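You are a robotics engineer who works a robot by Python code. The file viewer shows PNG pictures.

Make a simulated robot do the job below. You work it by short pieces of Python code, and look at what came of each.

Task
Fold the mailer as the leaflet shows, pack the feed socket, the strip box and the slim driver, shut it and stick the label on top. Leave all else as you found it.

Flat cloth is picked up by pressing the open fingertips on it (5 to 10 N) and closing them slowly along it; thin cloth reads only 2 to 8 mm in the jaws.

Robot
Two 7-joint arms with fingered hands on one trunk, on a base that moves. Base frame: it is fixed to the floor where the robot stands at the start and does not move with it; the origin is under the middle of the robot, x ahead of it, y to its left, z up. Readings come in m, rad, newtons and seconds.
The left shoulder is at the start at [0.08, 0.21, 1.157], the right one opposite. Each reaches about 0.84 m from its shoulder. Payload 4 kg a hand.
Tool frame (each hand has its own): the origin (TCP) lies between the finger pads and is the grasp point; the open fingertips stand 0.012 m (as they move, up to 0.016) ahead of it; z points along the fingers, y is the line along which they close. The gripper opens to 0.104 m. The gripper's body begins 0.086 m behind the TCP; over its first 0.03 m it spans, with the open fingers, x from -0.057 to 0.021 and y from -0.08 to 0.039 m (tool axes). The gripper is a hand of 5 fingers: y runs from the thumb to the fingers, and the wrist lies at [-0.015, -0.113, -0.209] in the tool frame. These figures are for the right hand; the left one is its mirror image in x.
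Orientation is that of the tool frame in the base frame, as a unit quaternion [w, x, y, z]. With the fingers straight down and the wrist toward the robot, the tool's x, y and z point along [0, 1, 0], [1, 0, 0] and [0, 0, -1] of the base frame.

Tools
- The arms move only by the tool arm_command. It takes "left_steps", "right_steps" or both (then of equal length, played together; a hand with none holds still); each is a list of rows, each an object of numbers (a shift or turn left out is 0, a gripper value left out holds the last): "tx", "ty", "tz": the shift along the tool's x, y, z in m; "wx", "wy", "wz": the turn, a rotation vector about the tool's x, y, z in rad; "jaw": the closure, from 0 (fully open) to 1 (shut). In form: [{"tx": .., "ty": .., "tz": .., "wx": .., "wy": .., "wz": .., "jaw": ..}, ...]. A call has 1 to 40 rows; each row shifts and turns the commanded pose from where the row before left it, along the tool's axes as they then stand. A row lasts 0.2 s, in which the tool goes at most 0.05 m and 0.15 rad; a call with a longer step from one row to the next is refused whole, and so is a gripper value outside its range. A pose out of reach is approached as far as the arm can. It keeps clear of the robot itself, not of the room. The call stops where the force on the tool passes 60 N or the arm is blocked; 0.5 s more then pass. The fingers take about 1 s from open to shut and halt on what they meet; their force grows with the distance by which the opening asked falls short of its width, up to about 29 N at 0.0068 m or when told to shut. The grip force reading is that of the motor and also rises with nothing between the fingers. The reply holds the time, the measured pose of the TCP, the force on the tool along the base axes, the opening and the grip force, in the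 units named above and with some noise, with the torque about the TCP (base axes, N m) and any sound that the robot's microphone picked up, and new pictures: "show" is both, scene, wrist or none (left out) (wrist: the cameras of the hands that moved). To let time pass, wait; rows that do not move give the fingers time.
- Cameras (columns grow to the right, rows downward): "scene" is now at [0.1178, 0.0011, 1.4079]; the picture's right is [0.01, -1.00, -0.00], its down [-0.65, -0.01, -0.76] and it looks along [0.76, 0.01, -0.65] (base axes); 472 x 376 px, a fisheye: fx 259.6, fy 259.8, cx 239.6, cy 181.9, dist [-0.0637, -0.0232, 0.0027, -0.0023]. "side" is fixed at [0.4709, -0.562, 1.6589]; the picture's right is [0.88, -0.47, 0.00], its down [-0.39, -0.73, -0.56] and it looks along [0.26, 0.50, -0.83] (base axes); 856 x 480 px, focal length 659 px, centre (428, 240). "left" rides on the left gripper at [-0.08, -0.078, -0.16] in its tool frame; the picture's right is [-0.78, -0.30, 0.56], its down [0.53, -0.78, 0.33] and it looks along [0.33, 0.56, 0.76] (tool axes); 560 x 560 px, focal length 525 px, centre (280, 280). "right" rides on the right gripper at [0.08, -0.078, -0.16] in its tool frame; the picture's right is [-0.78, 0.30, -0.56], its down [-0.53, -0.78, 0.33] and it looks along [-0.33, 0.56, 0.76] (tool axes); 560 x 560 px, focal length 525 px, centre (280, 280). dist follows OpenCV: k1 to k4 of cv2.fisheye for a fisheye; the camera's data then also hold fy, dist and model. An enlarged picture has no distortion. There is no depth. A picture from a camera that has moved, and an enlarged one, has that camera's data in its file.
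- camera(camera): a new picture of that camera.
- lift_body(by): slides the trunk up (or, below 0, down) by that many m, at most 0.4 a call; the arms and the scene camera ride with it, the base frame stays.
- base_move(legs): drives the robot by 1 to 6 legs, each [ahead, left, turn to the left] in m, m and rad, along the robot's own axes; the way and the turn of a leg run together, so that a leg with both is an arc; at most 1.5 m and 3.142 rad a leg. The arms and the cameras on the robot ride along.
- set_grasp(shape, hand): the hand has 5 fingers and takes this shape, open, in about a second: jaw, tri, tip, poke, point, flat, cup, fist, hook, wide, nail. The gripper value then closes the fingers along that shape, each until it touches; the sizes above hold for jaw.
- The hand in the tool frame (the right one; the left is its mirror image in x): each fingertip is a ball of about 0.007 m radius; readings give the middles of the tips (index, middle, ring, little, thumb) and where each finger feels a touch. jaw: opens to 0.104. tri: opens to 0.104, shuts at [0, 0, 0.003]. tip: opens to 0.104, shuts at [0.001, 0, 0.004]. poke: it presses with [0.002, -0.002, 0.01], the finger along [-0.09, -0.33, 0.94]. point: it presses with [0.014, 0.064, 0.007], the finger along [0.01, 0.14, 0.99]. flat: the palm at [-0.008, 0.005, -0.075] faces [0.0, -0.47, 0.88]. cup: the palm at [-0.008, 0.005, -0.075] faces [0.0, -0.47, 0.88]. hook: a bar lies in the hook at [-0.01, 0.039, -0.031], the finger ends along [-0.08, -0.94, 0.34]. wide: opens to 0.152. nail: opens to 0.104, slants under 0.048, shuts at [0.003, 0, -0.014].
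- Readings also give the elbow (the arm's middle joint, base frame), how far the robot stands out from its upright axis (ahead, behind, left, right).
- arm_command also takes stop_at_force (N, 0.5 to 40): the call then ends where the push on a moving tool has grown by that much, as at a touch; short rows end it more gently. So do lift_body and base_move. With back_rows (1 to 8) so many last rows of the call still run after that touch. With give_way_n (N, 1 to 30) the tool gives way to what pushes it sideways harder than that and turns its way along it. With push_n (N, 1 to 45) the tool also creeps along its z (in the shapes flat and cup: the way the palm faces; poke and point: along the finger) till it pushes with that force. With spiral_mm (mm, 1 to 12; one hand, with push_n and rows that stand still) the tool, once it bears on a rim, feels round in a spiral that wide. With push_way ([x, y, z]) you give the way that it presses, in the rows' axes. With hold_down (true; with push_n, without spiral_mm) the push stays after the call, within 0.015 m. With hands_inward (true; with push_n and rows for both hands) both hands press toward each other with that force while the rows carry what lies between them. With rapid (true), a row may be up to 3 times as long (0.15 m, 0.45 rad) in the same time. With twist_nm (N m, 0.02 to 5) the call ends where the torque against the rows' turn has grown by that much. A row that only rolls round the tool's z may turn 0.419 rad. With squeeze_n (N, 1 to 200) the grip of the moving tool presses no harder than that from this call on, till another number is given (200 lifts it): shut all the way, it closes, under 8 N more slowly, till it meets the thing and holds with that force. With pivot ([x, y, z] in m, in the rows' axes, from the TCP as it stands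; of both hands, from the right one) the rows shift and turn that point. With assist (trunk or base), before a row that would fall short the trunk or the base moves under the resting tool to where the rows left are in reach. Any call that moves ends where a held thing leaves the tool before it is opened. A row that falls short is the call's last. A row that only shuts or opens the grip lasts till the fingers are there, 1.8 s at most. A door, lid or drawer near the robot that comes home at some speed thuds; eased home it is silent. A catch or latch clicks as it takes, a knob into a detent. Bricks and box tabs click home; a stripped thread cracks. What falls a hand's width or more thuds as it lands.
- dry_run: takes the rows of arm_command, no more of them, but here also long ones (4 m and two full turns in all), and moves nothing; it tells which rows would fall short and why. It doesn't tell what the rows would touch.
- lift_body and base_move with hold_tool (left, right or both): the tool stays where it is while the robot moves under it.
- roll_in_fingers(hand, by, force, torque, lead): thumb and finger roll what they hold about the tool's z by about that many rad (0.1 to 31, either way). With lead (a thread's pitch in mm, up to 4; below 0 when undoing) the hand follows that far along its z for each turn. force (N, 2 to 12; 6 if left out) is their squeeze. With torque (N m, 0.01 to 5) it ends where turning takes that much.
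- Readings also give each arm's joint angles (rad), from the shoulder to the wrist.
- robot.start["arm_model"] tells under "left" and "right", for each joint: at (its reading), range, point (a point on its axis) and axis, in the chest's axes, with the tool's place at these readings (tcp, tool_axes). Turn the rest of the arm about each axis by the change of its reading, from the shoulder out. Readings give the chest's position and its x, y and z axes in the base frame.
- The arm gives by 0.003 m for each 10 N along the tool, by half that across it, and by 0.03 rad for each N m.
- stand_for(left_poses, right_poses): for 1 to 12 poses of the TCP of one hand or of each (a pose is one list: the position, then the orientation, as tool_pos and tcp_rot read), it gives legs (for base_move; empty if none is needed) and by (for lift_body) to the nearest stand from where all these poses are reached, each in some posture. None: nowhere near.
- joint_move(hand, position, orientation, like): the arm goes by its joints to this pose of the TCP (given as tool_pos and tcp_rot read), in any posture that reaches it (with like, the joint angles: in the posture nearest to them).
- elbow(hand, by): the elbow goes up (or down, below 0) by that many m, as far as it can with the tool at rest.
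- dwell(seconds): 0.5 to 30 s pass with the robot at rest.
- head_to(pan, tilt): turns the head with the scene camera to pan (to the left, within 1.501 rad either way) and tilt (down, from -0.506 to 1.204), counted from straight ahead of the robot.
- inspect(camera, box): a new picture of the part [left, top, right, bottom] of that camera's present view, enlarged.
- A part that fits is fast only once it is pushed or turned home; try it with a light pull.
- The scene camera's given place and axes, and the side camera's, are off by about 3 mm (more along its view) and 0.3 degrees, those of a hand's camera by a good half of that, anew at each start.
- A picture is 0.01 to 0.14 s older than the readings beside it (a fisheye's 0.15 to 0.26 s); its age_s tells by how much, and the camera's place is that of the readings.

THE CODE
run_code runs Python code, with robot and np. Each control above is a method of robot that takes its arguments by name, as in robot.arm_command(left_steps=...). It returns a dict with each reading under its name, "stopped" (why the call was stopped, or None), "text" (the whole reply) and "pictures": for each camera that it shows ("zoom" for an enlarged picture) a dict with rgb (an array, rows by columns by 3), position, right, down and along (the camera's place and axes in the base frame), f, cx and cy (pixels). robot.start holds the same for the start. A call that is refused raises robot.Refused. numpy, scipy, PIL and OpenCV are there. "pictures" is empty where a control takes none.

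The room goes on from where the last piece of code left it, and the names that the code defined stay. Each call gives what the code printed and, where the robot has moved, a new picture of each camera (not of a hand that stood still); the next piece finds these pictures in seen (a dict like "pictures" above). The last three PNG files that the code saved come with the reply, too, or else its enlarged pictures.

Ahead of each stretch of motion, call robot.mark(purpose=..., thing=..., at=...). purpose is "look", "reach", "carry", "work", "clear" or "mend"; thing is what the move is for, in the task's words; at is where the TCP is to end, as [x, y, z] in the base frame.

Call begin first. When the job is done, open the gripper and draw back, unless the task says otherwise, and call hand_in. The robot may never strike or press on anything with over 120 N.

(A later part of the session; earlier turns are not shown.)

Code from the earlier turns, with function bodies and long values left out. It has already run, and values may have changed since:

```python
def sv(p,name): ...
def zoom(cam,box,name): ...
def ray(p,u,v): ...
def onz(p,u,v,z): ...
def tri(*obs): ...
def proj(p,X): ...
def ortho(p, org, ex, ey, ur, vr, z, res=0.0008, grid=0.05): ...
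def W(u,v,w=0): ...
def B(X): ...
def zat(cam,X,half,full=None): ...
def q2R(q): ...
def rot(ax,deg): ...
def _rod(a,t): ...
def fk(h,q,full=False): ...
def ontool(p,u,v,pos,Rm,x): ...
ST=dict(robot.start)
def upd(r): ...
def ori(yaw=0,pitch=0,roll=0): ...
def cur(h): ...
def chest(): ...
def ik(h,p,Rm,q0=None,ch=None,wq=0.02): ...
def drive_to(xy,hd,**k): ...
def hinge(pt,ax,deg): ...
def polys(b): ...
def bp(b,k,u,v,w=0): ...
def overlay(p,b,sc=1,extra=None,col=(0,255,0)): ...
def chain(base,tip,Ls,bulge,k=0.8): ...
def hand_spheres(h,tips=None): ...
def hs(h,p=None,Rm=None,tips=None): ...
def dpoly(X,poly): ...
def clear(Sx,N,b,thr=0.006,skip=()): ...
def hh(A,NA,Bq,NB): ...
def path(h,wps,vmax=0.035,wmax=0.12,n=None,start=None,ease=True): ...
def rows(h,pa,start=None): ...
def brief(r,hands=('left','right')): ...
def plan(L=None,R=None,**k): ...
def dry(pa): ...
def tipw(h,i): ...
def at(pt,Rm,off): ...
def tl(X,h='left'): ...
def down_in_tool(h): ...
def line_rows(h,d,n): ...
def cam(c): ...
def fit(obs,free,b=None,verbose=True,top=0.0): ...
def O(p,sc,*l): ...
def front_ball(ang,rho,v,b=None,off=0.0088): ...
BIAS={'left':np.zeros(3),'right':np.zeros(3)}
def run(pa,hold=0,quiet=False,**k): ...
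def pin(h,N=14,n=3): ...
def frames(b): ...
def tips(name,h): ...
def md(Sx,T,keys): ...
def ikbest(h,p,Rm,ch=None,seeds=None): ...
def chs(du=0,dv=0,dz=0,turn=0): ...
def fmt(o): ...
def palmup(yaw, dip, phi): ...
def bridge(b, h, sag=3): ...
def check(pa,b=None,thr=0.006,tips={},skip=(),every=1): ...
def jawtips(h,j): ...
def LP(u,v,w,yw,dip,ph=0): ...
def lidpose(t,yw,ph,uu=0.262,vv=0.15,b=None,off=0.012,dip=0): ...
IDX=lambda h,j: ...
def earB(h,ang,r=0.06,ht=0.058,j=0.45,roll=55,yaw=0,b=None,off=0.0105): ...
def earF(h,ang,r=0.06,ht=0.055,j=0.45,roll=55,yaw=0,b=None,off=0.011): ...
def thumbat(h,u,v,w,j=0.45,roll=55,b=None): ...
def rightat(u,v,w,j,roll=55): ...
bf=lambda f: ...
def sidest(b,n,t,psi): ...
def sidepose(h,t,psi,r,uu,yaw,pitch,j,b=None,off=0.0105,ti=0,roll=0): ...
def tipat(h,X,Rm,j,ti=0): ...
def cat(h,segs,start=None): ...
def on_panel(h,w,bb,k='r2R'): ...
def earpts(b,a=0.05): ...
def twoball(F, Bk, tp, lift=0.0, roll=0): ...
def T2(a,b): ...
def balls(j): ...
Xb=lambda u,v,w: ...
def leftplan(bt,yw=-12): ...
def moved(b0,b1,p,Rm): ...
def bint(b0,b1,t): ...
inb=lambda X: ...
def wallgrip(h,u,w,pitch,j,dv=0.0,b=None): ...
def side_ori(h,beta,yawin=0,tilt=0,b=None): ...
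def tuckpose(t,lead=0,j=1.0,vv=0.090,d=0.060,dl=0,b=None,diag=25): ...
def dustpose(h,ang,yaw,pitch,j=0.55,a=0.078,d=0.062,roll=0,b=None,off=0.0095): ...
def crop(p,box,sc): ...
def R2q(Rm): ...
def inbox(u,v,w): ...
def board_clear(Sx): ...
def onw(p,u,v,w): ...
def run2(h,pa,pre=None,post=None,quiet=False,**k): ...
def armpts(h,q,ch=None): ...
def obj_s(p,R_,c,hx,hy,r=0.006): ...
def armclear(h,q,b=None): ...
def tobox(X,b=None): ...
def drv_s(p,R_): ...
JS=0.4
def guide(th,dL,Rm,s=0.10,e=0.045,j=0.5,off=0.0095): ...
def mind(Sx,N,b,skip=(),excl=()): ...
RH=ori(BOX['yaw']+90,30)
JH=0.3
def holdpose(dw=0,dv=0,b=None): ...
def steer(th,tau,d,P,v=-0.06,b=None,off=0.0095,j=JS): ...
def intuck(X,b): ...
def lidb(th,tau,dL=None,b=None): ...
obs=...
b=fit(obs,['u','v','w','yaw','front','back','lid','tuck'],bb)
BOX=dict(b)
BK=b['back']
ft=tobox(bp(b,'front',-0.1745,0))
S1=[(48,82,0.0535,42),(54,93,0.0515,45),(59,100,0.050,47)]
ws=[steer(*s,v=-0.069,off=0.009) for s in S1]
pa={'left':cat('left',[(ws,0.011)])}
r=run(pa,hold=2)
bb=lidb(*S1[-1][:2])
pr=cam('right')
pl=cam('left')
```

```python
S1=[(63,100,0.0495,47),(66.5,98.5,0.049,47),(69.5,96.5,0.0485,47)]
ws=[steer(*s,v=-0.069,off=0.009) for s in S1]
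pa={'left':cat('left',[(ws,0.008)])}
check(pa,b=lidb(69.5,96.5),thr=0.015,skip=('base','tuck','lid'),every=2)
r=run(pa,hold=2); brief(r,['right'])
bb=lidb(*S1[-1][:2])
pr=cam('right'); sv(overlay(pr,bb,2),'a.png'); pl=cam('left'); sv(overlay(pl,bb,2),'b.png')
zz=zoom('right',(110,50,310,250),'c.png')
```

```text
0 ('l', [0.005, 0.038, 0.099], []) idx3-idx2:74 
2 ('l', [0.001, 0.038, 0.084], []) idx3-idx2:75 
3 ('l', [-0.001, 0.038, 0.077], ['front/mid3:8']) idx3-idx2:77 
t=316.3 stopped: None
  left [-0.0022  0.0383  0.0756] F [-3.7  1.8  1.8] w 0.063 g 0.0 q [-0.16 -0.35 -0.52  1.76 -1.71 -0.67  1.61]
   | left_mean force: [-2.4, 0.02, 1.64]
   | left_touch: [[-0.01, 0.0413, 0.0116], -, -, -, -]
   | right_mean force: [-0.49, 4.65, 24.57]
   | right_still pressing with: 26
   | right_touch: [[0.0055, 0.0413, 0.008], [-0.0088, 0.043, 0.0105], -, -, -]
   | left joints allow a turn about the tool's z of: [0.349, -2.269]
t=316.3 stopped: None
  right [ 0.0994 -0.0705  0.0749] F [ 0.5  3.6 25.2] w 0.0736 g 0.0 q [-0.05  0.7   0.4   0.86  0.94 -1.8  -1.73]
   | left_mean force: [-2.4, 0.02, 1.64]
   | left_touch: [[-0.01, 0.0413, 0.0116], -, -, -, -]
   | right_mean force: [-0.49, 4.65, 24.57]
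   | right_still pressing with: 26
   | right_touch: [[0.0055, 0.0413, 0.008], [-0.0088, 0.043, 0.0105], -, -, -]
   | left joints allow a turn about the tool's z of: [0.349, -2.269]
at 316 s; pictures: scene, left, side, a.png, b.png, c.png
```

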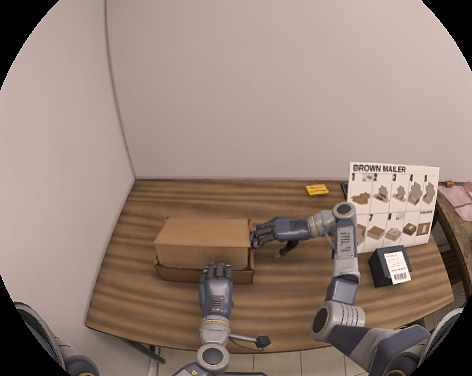

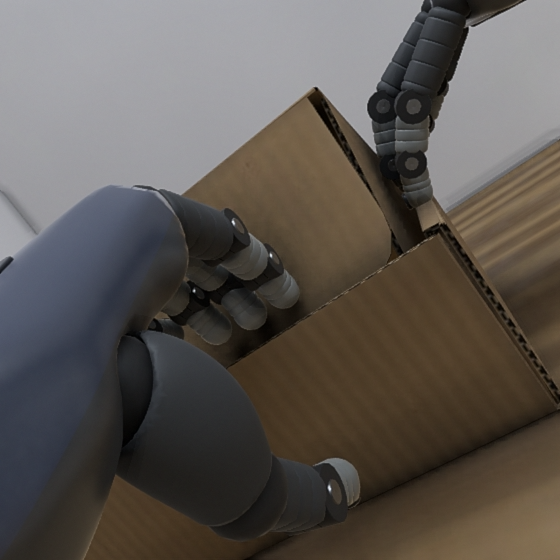

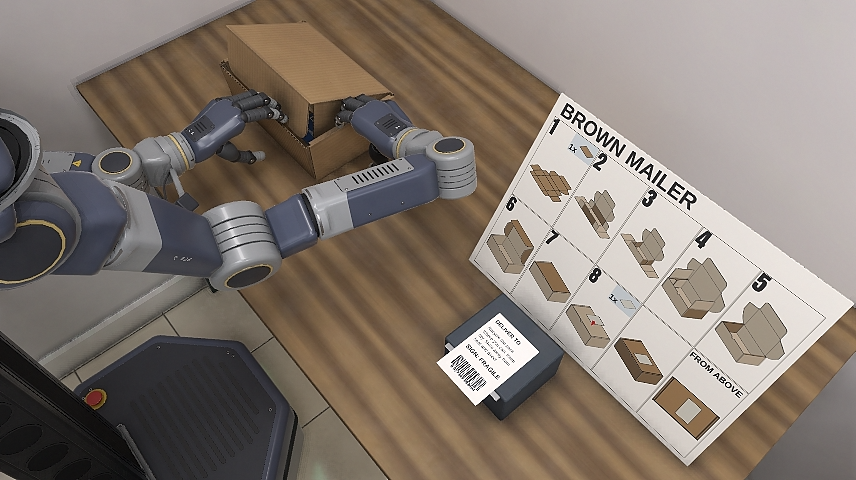

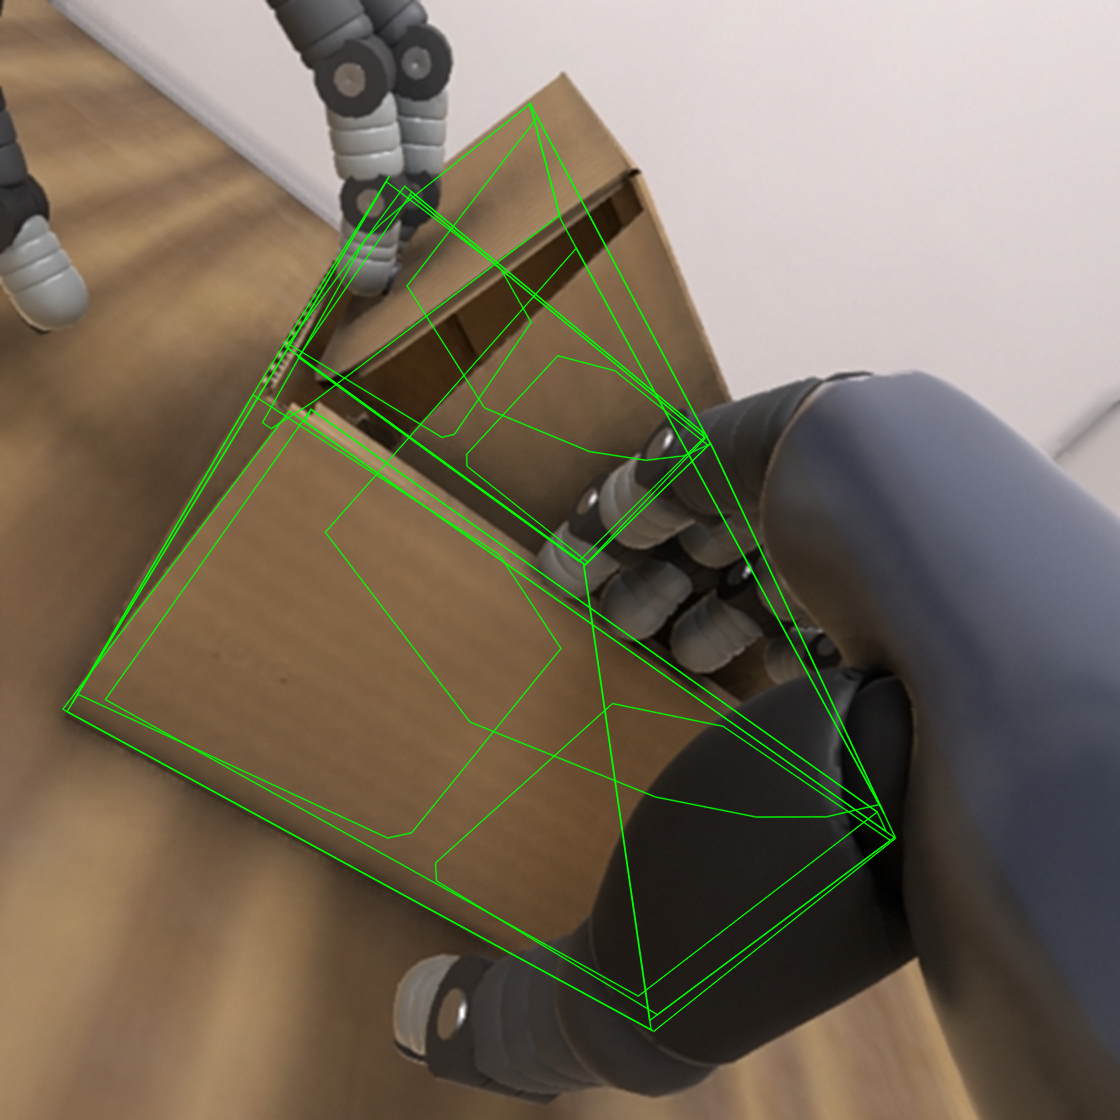

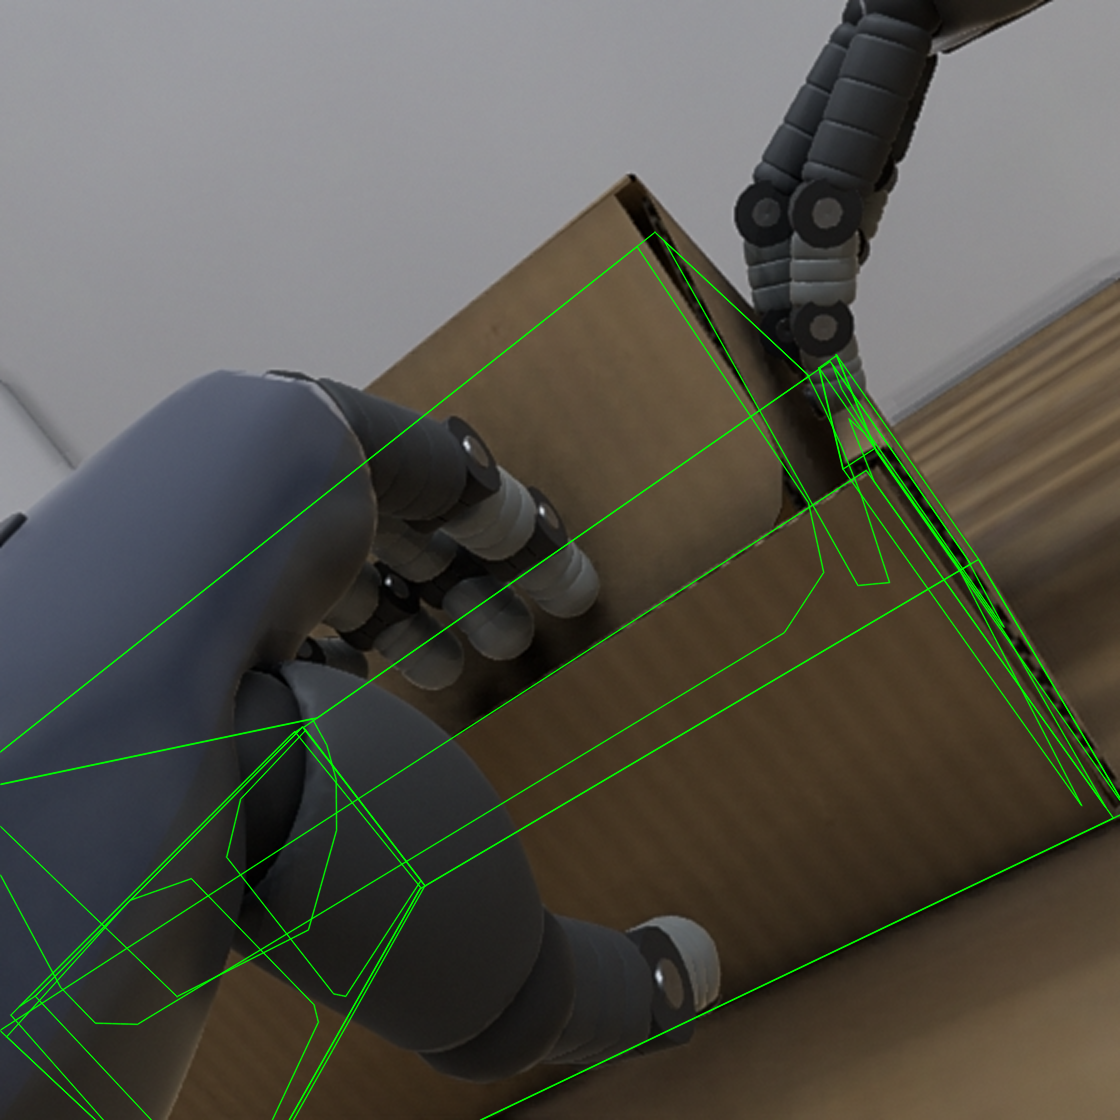

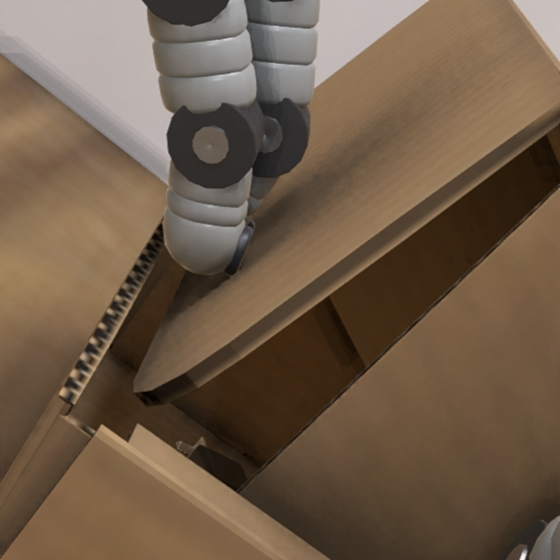

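```python
obs=[(pr,637/2,172/2,'lid',(0.343,-0.1225)),(pr,563/2,73/2,'lid',(0.343,0.1225)),(pr,62/2,712/2,'base',(-0.0875,-0.135,-0.002)),(pr,268/2,386/2,'front',(-0.1745,-0.131)),
(pl,633/2,178/2,'lid',(0.343,-0.1225)),(pl,783/2,445/2,'tuck',(0.405,-0.118)),(pl,872/2,470/2,'front',(-0.1745,-0.131)),(zz,138,392,'tuck',(0.424,-0.1)),(zz,222,362,'tuck',(0.405,-0.118))]
b=fit(obs,['u','v','w','front','back','lid','tuck'],lidb(64,98))
print('theta',b['back']+b['lid']-90)
for i in range(3): print(intuck(tipw('left',i),b),tobox(tipw('left',i),b).round(4))
print('front top',tobox(bp(b,'front',-0.1745,0),b).round(4),'tip',tobox(bp(b,'tuck',0.424,0),b).round(4))
print('right tips',[tobox(tipw('right',i),b).round(4) for i in range(3)])
sv(overlay(zz,b,2),'a.png')
z3=zoom('left',(250,60,480,290),'b.png')
```

```text
{'u': 0.1178, 'v': 0.1007, 'w': 0.0012, 'front': 85.0743, 'back': 89.0099, 'lid': 65.4814, 'tuck': 101.4935} res mm [-1.3  0.  -0.4  2.7 -0.8  1.6 -0.5 -0.1 -3.1 -1.8 -2.7 -1.9 -0.9 -1.5 -0.9  1.6 -1.3  0.7]
theta 64.49124106341543
[ 0.0653 -0.0678 -0.0104] [-0.0909 -0.0678  0.0991]
[ 0.0656 -0.0507 -0.0103] [-0.0909 -0.0507  0.0989]
[ 0.063  -0.0343 -0.0136] [-0.0934 -0.0343  0.1021]
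front top [-0.0941 -0.      0.0877] tip [-0.0846  0.      0.0814]
right tips [array([-0.0242, -0.1333,  0.0929]), array([-0.0084, -0.132 ,  0.0938]), array([ 0.0079, -0.1337,  0.0987])]
at 316 s; pictures: a.png, b.png
```

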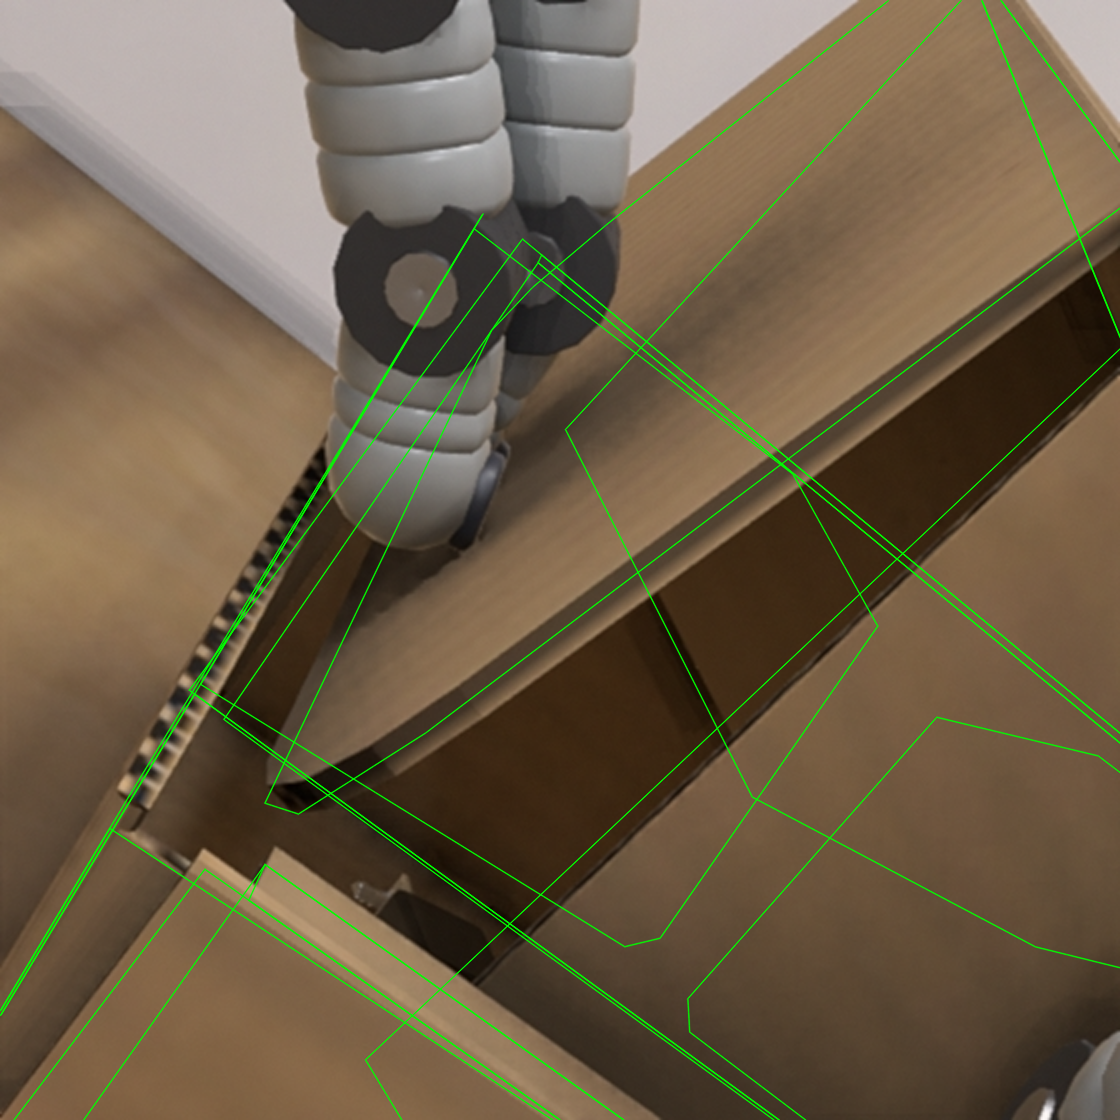

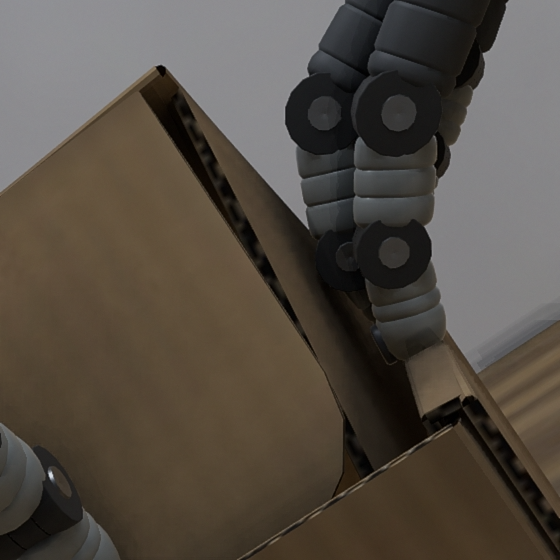

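```python
BOX=dict(b); BK=b['back']
r=pin('left',9,n=3)
print([tobox(tipw('left',i)).round(4) for i in range(3)],ST['left_touch'])
zz=zoom('right',(110,50,310,250),'c.png')
pr=cam('right'); sv(overlay(pr,BOX,2),'a.png')
```

```text
t=317.3 stopped: None
  left [-0.0018  0.0379  0.0707] F [-2.7 -0.1  1.6] w 0.0615 g 0.1 q [-0.16 -0.35 -0.51  1.74 -1.73 -0.67  1.64]
   | left_mean force: [-2.05, -0.96, 1.39]
   | left_still pressing with: 9
   | left_touch: [[-0.0103, 0.0412, 0.0111], -, -, -, -]
   | right_mean force: [-0.68, 4.71, 24.74]
   | right_still pressing with: 26
   | right_touch: [[0.0055, 0.0404, 0.0076], [-0.0103, 0.0432, 0.0111], -, -, -]
   | left joints allow a turn about the tool's z of: [0.349, -2.094]
[array([-0.0906, -0.0692,  0.0945]), array([-0.0905, -0.0511,  0.094 ]), array([-0.093 , -0.0347,  0.0972])] [[-0.0103, 0.0412, 0.0111], None, None, None, None]
at 317 s; pictures: scene, left, side, c.png, a.png
```

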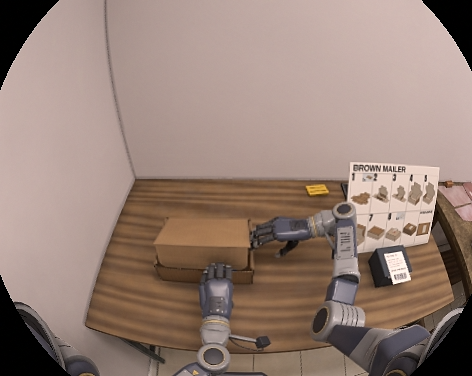

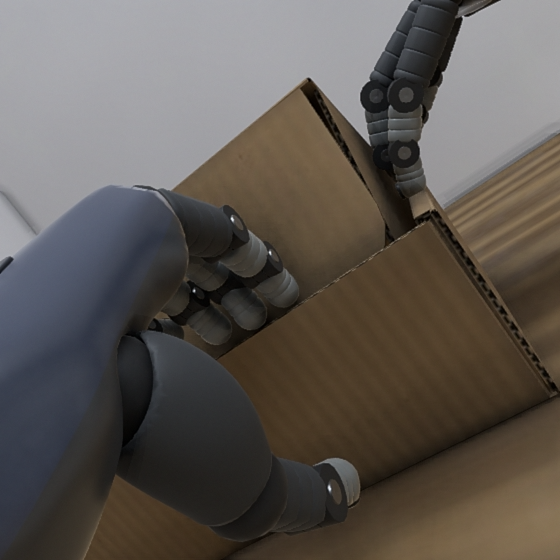

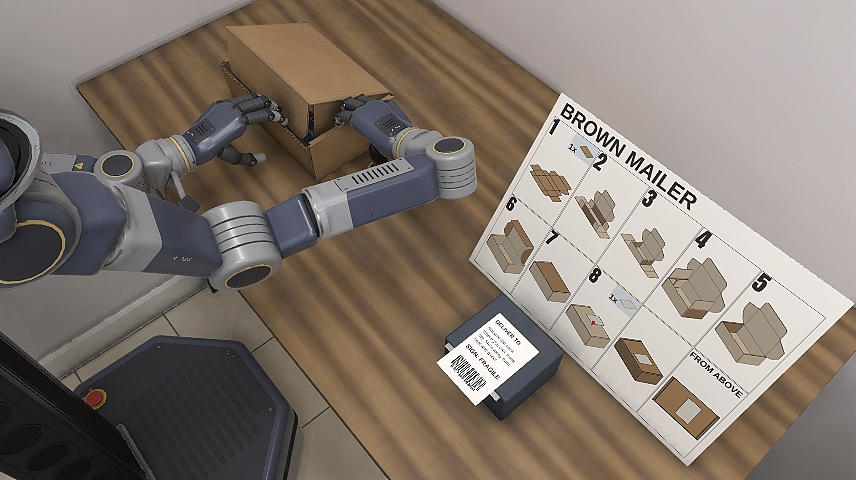

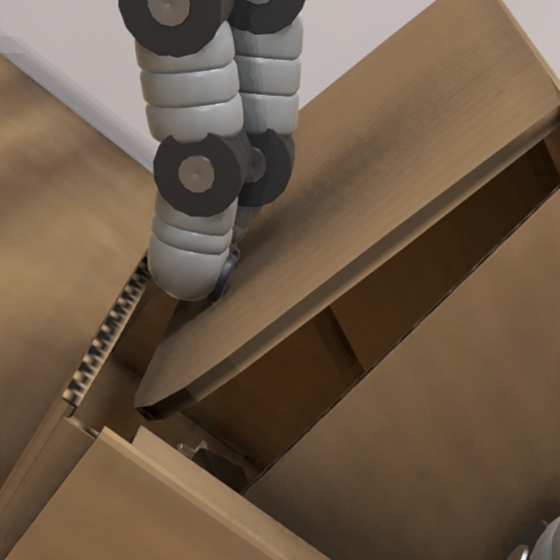

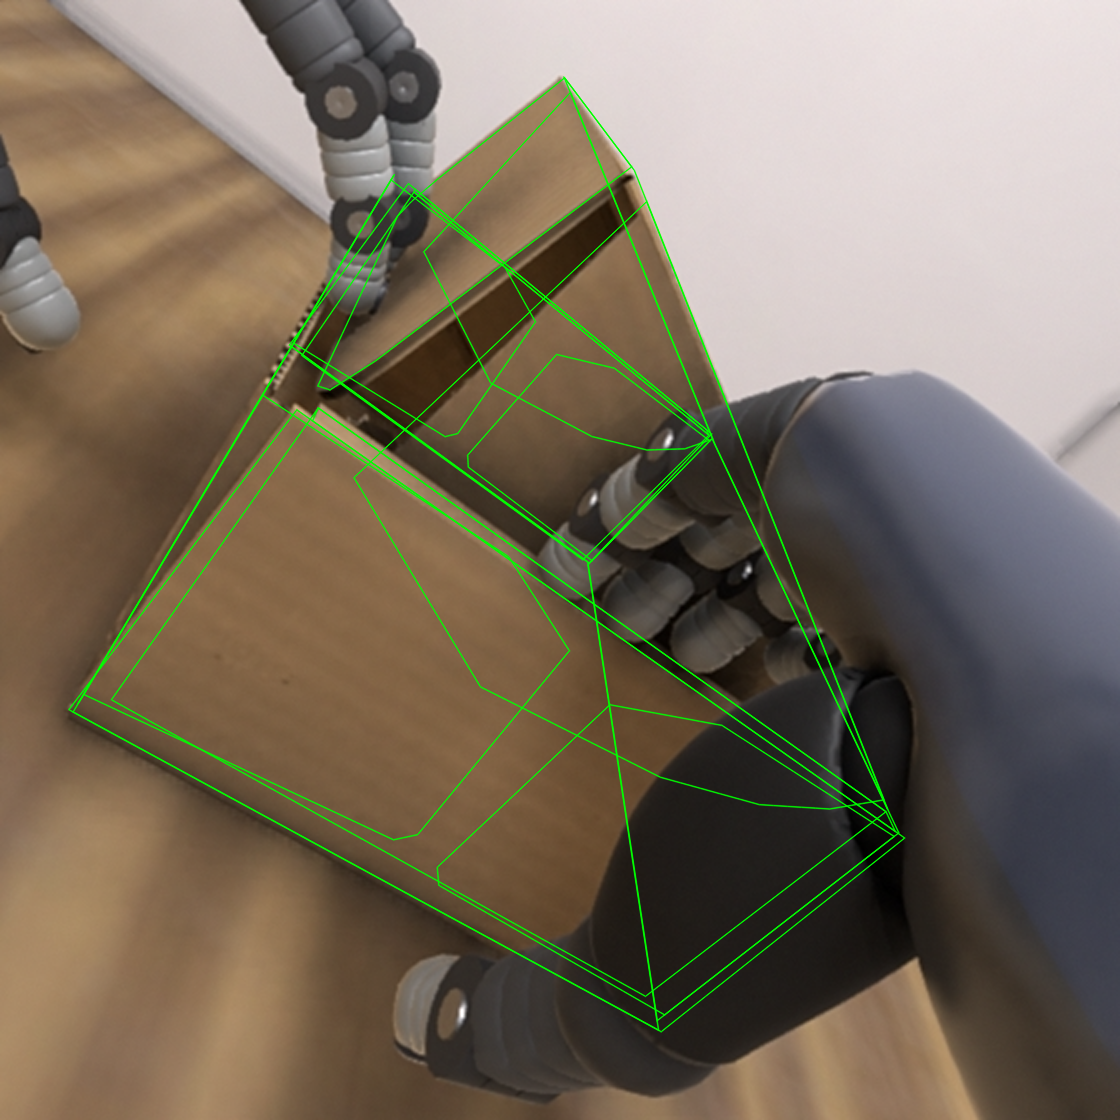

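```python
r=upd(robot.dwell(seconds=0.7)); brief(r)
print([tobox(tipw('left',i)).round(4) for i in range(3)],ST['left_touch'])
zz=zoom('right',(110,50,310,250),'c.png')
```

```text
t=318.0 stopped: None
  left [0.     0.0395 0.0675] F [-1.7 -0.3  3.4] w 0.0638 g 0.0 q [-0.17 -0.34 -0.51  1.73 -1.75 -0.68  1.66]
  right [ 0.099  -0.0702  0.0748] F [ 0.8  5.3 24.7] w 0.0736 g 0.1 q [-0.05  0.7   0.4   0.86  0.94 -1.8  -1.73]
   | left_mean force: [-2.03, -0.71, 1.64]
   | left_still pressing with: 9
   | left_touch: [[-0.0085, 0.0406, 0.0101], [0.0104, 0.0332, 0.0042], -, -, -]
   | right_mean force: [-1.33, 4.98, 24.6]
   | right_still pressing with: 26
   | right_touch: [[0.006, 0.041, 0.0073], [-0.0093, 0.0429, 0.0101], -, -, -]
[array([-0.0882, -0.0672,  0.0927]), array([-0.0878, -0.0504,  0.0921]), array([-0.0912, -0.0332,  0.0941])] [[-0.0085, 0.0406, 0.0101], [0.0104, 0.0332, 0.0042], None, None, None]
at 318 s; pictures: scene, left, side, c.png
```

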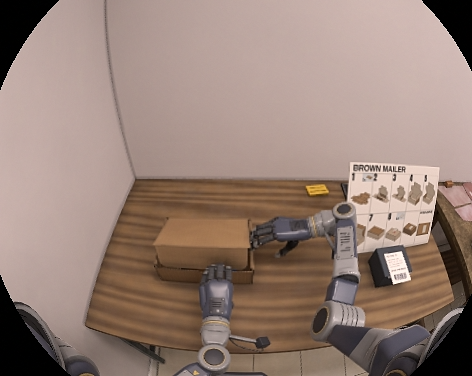

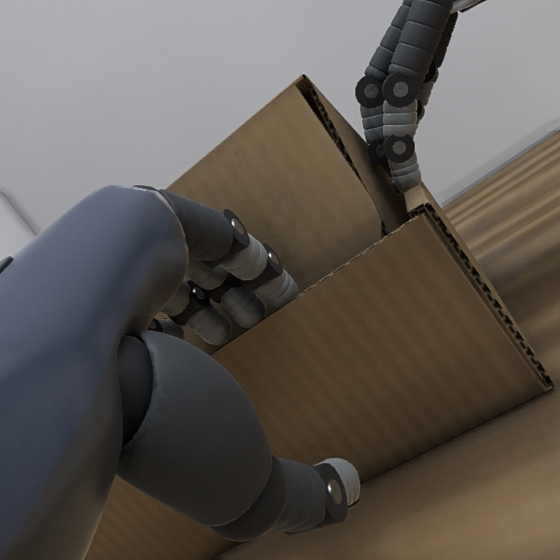

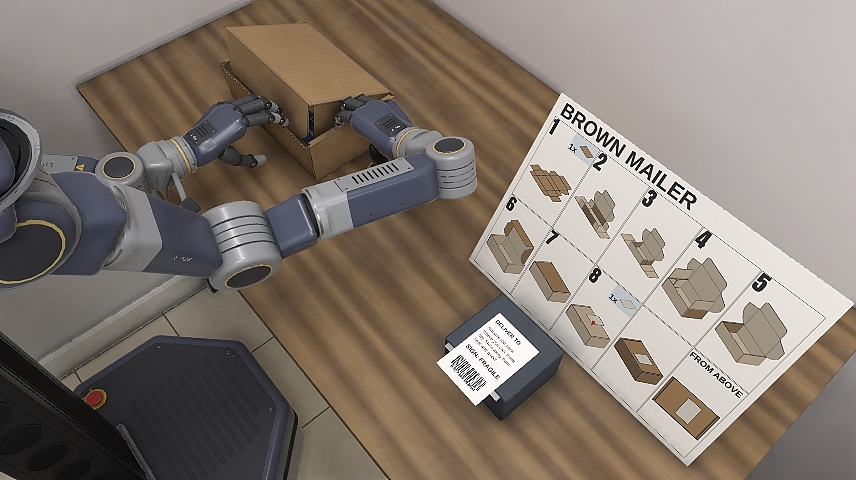

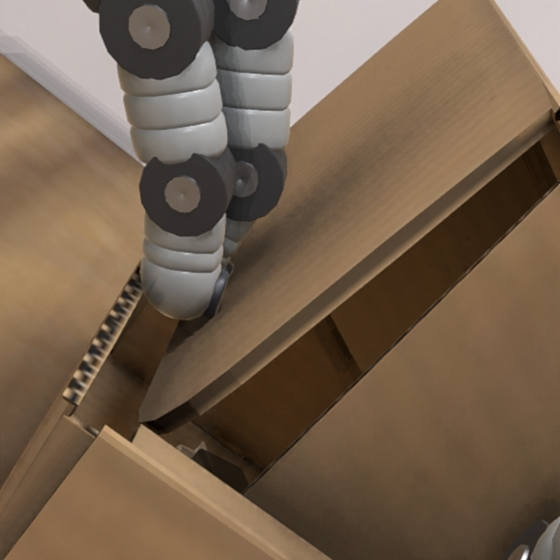

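```python
BOX['tuck']=103; BOX['lid']=65.2+90-BK
def lidpress(th,s=0.148,v=-0.095,lift=0.0,Rm=None):
    Rm=RH if Rm is None else Rm
    return (at(bp(lidb(th,100),'lid',0.1735+s,v,-0.009)+[0,0,lift],Rm,jawtips('right',JH)[0]),Rm,JH)
p0,Rg=cur('right')
BIAS['right']=np.array([0,0,-0.008])
wps=[(p0+[-0.002,-0.008,0.014],RH,JH),(p0+[-0.010,-0.012,0.055],RH,JH),lidpress(65,v=-0.125,lift=0.02),lidpress(65,lift=0.008)]
pa={'right':cat('right',[(wps,0.026),([lidpress(66),lidpress(72)],0.009)])}
check(pa,thr=0.008,skip=('table','base'))
robot.mark(purpose='work',thing='mailer lid',at=W(*lidpress(72)[0]).tolist())
r=run(pa); brief(r,['left'])
zz=zoom('left',(180,20,520,360),'c.png')
```

```text
0 ('r', [0.096, -0.08, 0.097], []) idx2-idx2:81 
1 ('r', [0.09, -0.082, 0.123], []) idx2-idx3:85 
2 ('r', [0.085, -0.076, 0.149], []) idx2-idx3:87 
3 ('r', [0.082, -0.059, 0.16], []) idx1-idx3:80 
4 ('r', [0.082, -0.034, 0.148], []) idx2-idx3:64 
5 ('r', [0.081, -0.034, 0.139], ['lid/idx3:2']) idx2-idx3:58 
6 ('r', [0.079, -0.034, 0.131], ['lid/idx3:-7']) idx2-idx3:52 
7 ('r', [0.074, -0.034, 0.124], ['lid/idx3:-6', 'tuck/idx2:6']) idx2-idx3:44 
t=320.1 stopped: None
  right [ 0.0733 -0.0333  0.1168] F [-0.7  1.3  3. ] w 0.0737 g 0.1 q [-0.18  0.64  0.38  1.16  0.93 -1.82 -1.46]
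   | left_still pressing with: 9
   | left_touch: [[-0.0083, 0.0365, 0.0011], [0.0107, 0.0335, -0.0011], [0.0284, 0.0366, -0.0051], -, -]
   | right_touch: [[0.0079, 0.044, 0.0096], -, -, -, -]
   | right joints allow a turn about the tool's z of: [4.712, -1.745]
t=320.1 stopped: None
  left [0.0031 0.039  0.058 ] F [ 3.  -0.7  5.4] w 0.0609 g 0.1 q [-0.18 -0.34 -0.5   1.7  -1.77 -0.68  1.7 ]
   | left_still pressing with: 9
   | left_touch: [[-0.0083, 0.0365, 0.0011], [0.0107, 0.0335, -0.0011], [0.0284, 0.0366, -0.0051], -, -]
   | right_touch: [[0.0079, 0.044, 0.0096], -, -, -, -]
   | right joints allow a turn about the tool's z of: [4.712, -1.745]
at 320 s; pictures: scene, right, left, side, c.png
```

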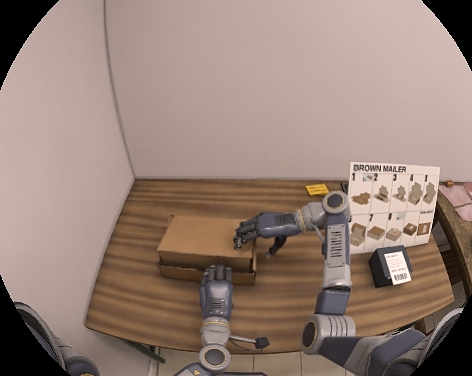

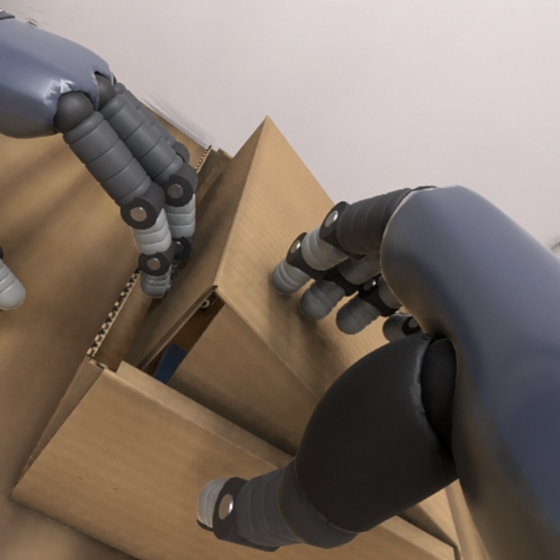

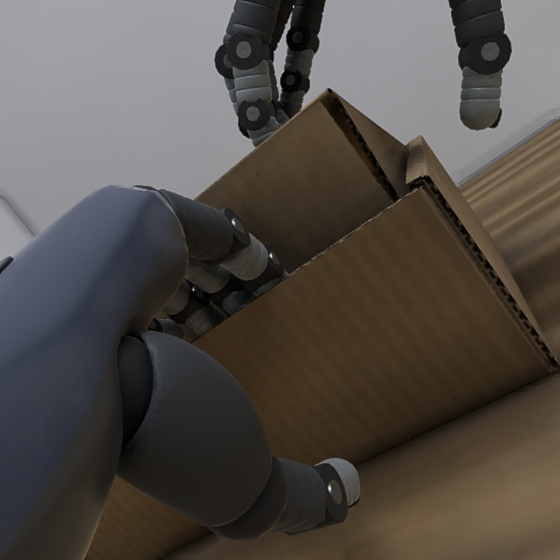

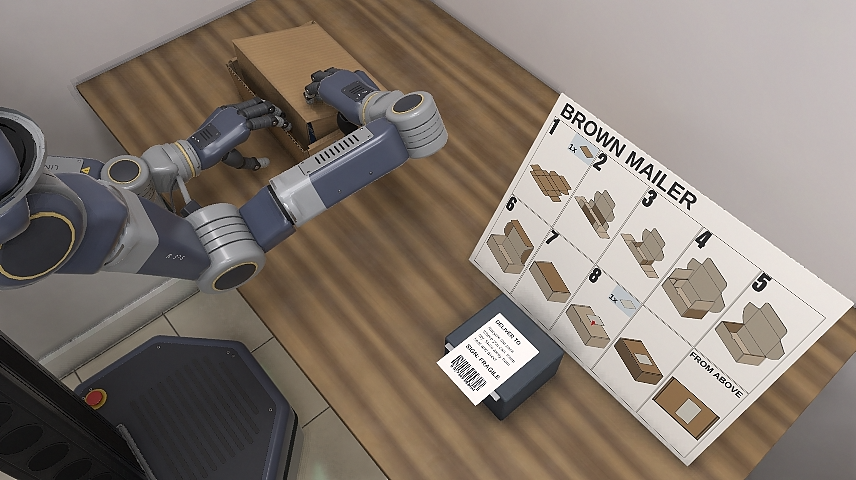

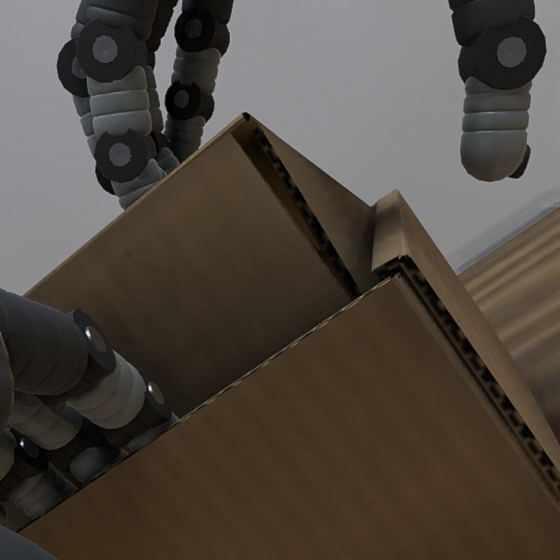

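```python
pL,RL=cur('left'); BIAS['left']=np.array([0,0,-0.002])
Lw=[(pL+[-0.005,0,0.018],RL,JS),(pL+[-0.022,0.005,0.042],RL,JS),(pL+[-0.045,0.03,0.07],ori(0,42),JS)]
pa={'left':cat('left',[(Lw[:1],0.01),(Lw[1:],0.025)])}
robot.mark(purpose='clear',thing='mailer lid',at=W(*Lw[-1][0]).tolist())
r=run(pa,hold=1); brief(r,['right'])
pr=cam('right'); sv(overlay(pr,lidb(73,96),2),'a.png'); pl=cam('left'); sv(overlay(pl,lidb(73,96),2),'b.png')
zq=zoom('scene',(145,190,275,300),'c.png')
```

```text
t=322.2 stopped: None
  left [-0.0466  0.0694  0.1264] F [-0.4  0.7  0.8] w 0.0618 g 0.1 q [-0.15 -0.57 -0.5   2.09 -1.49 -0.62  1.29]
   | right_touch: [[0.0081, 0.0413, 0.0086], -, -, -, -]
   | left joints allow a turn about the tool's z of: [1.745, -1.047]
t=322.2 stopped: None
  right [ 0.0735 -0.0334  0.1163] F [ 0.4 -0.2  1. ] w 0.0729 g 0.1 q [-0.18  0.64  0.38  1.16  0.93 -1.82 -1.46]
   | right_touch: [[0.0081, 0.0413, 0.0086], -, -, -, -]
   | left joints allow a turn about the tool's z of: [1.745, -1.047]
at 322 s; pictures: scene, left, side, a.png, b.png, c.png
```

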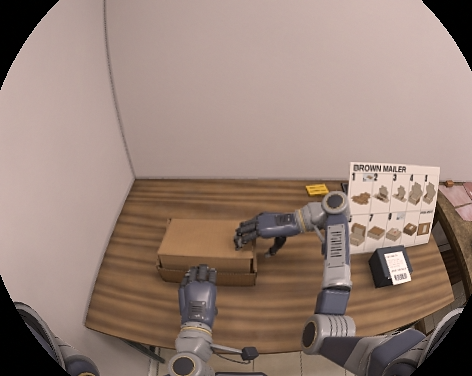

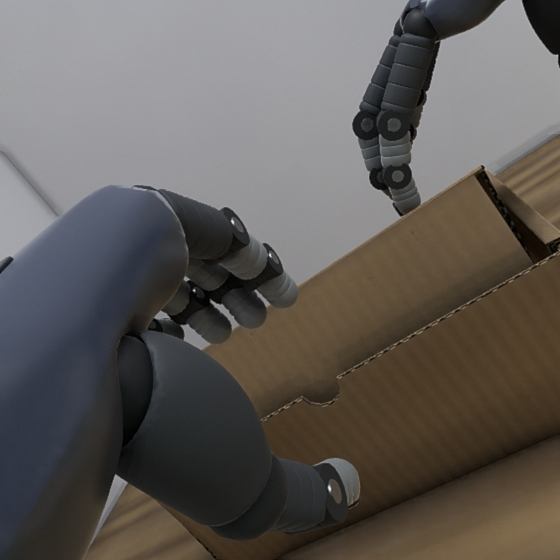

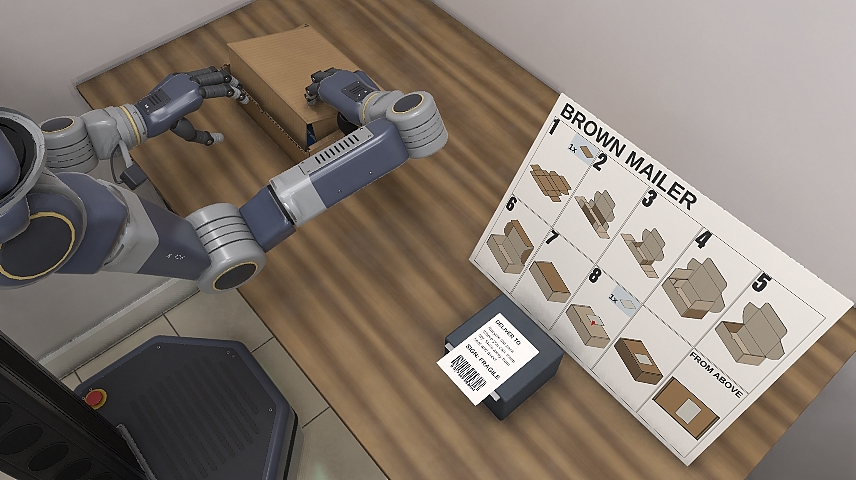

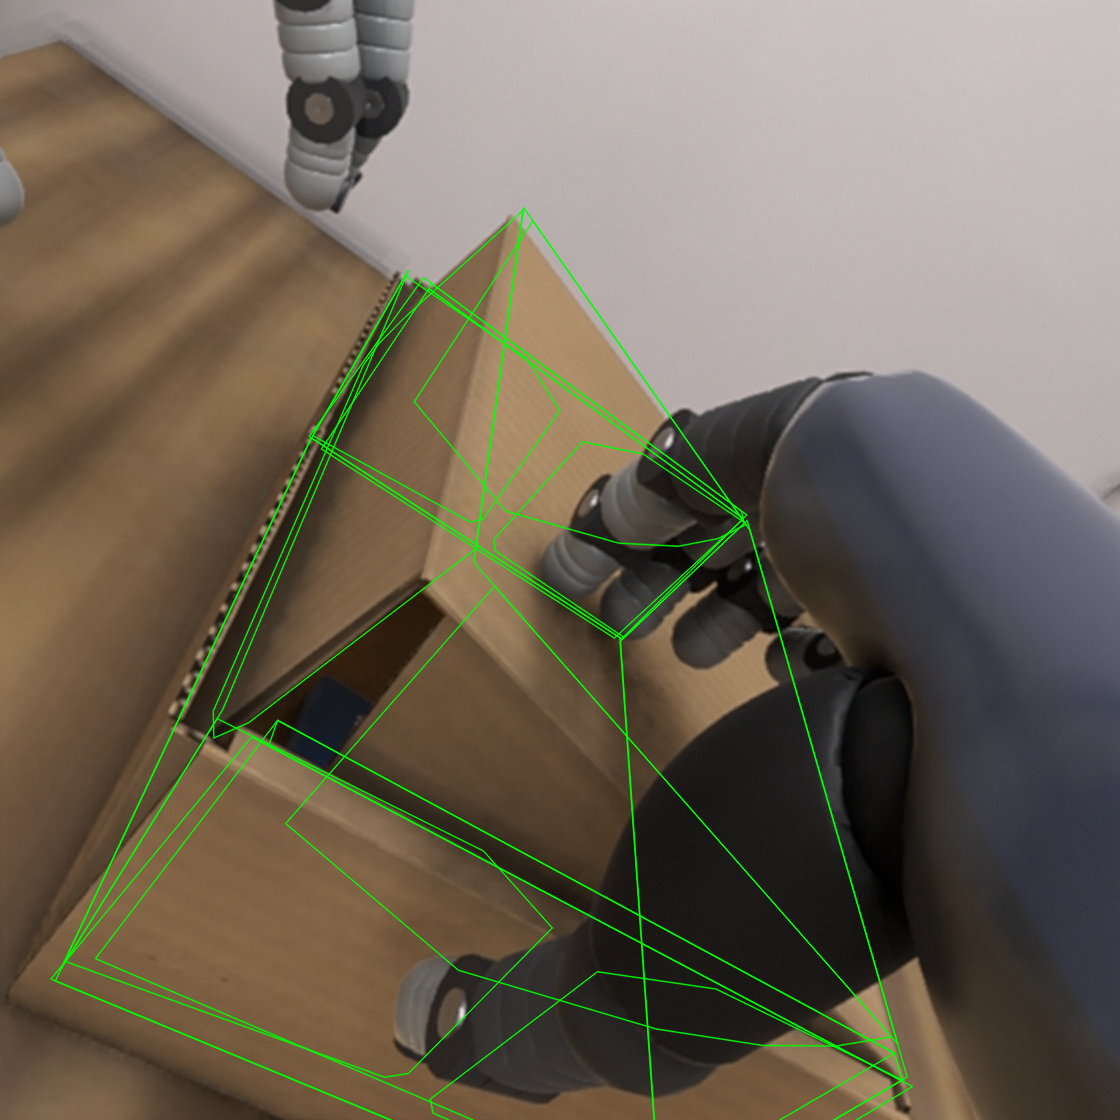

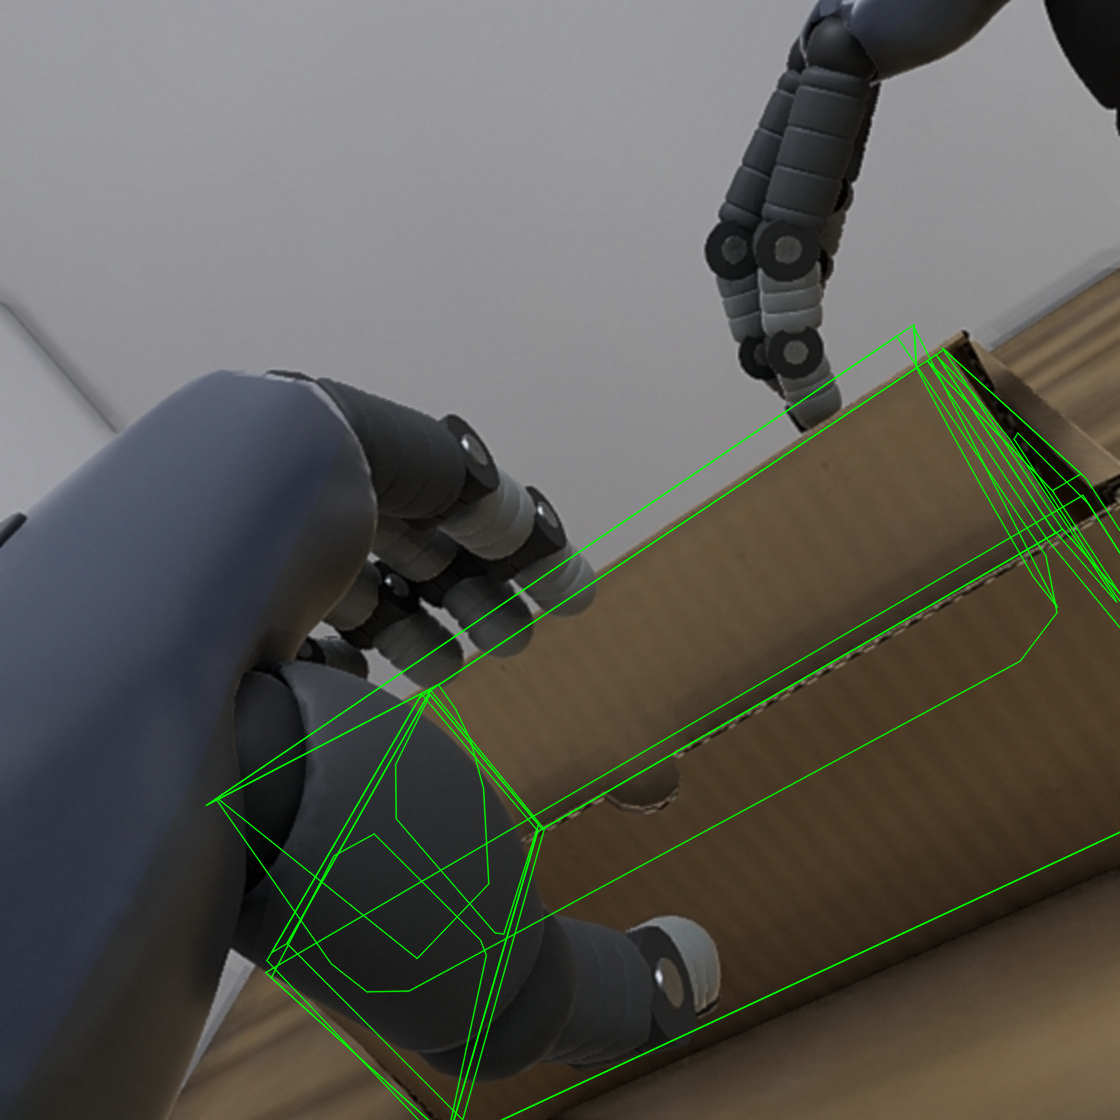

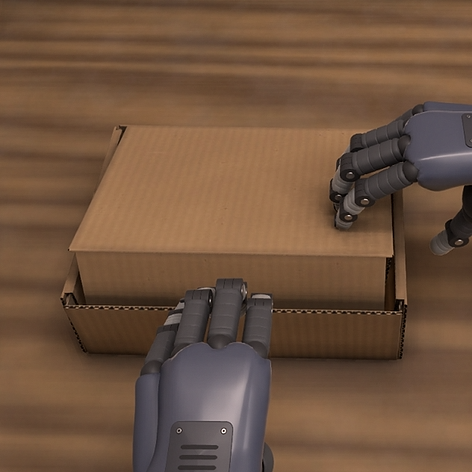

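```python
obs=[(pr,427/2,578/2,'lid',(0.343,-0.1225)),(pr,514/2,216/2,'lid',(0.343,0.1225)),(pr,8/2,998/2,'base',(-0.0875,-0.135,-0.002)),(pr,175/2,716/2,'front',(-0.1745,-0.131)),(pr,398/2,272/2,'front',(-0.1745,0.131)),(pr,908/2,1110/2,'back',(0.1735,-0.131)),
(pl,965/2,334/2,'lid',(0.343,-0.1225)),(zq,69,250,'lid',(0.343,0.1225)),(zq,392,256,'lid',(0.343,-0.1225)),(zq,402,358,'base',(-0.0875,-0.135,-0.002)),(zq,84,351,'base',(-0.0875,0.135,-0.002)),(zq,115,126,'back',(0.1735,0.131))]
b=fit(obs,['u','v','w','yaw','front','back','lid'],lidb(73,96))
BOX=dict(b); BK=b['back']; th0=b['back']+b['lid']-90; print(th0)
T=frames(b)['lid']; x=(tipw('right',0)-T[:3,3])@T[:3,:3]; print(x-[0.1735,0,0])
s0=x[0]-0.1735; v0=x[1]
pa={'right':cat('right',[([lidpress(80,s0,v0),lidpress(86,s0,v0)],0.01)])}
robot.mark(purpose='work',thing='mailer lid',at=W(*lidpress(90,s0,v0)[0]).tolist())
r=run(pa)
if r['stopped'] is None and abs(ST['right_wrist_force'][2])<8:
    r=run({'right':path('right',[lidpress(95,s0,v0)],vmax=0.004,ease=False)},stop_at_force=7)
print([tobox(tipw('right',i)).round(4) for i in range(3)])
zq=zoom('scene',(145,190,275,300),'c.png')
```

```text
{'u': 0.1121, 'v': 0.0931, 'w': 0.0014, 'yaw': -0.3628, 'front': 85.4, 'back': 87.9018, 'lid': 77.0213} res mm [-1.4  1.  -3.7  0.1 -2.1  1.1  0.7  0.   0.  -1.2 -1.7 -1.6 -1.5 -1.   0.  -1.3 -1.3 -2.3 -1.6 -1.8  0.4  0.   3.1 -1.3]
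74.92307577846952
[ 0.1402 -0.0866 -0.0086]
t=323.3 stopped: None
  right [ 0.0688 -0.0326  0.0873] F [-1.1  1.   0.8] w 0.073 g 0.2 q [-0.18  0.58  0.39  1.12  0.96 -1.77 -1.56]
   | right_touch: [[0.0077, 0.0404, 0.0095], [-0.0065, 0.0443, 0.0112], -, -, -]
   | right joints allow a turn about the tool's z of: [4.887, -1.745]
t=325.2 stopped: stopped in row 6 (right hand): the force on the tool changed by as much as was asked; the commanded pose now lies on the row's line, as far along as the tool got
  right [ 0.0677 -0.0323  0.0727] F [ 0.  -1.2  5.1] w 0.073 g 0.1 q [-0.17  0.57  0.39  1.07  0.97 -1.76 -1.61]
   | right_touch: [-, [-0.0151, 0.0437, 0.0108], -, -, -]
   | right joints allow a turn about the tool's z of: [4.887, -1.745]
   | stopped in row 6 (right hand): the force on the tool changed by as much as was asked; the commanded pose now lies on the row's line, as far along as the tool got
[array([-0.0491, -0.0859,  0.09  ]), array([-0.0328, -0.0855,  0.0909]), array([-0.0173, -0.0876,  0.0938])]
at 325 s; pictures: scene, right, side, c.png
```

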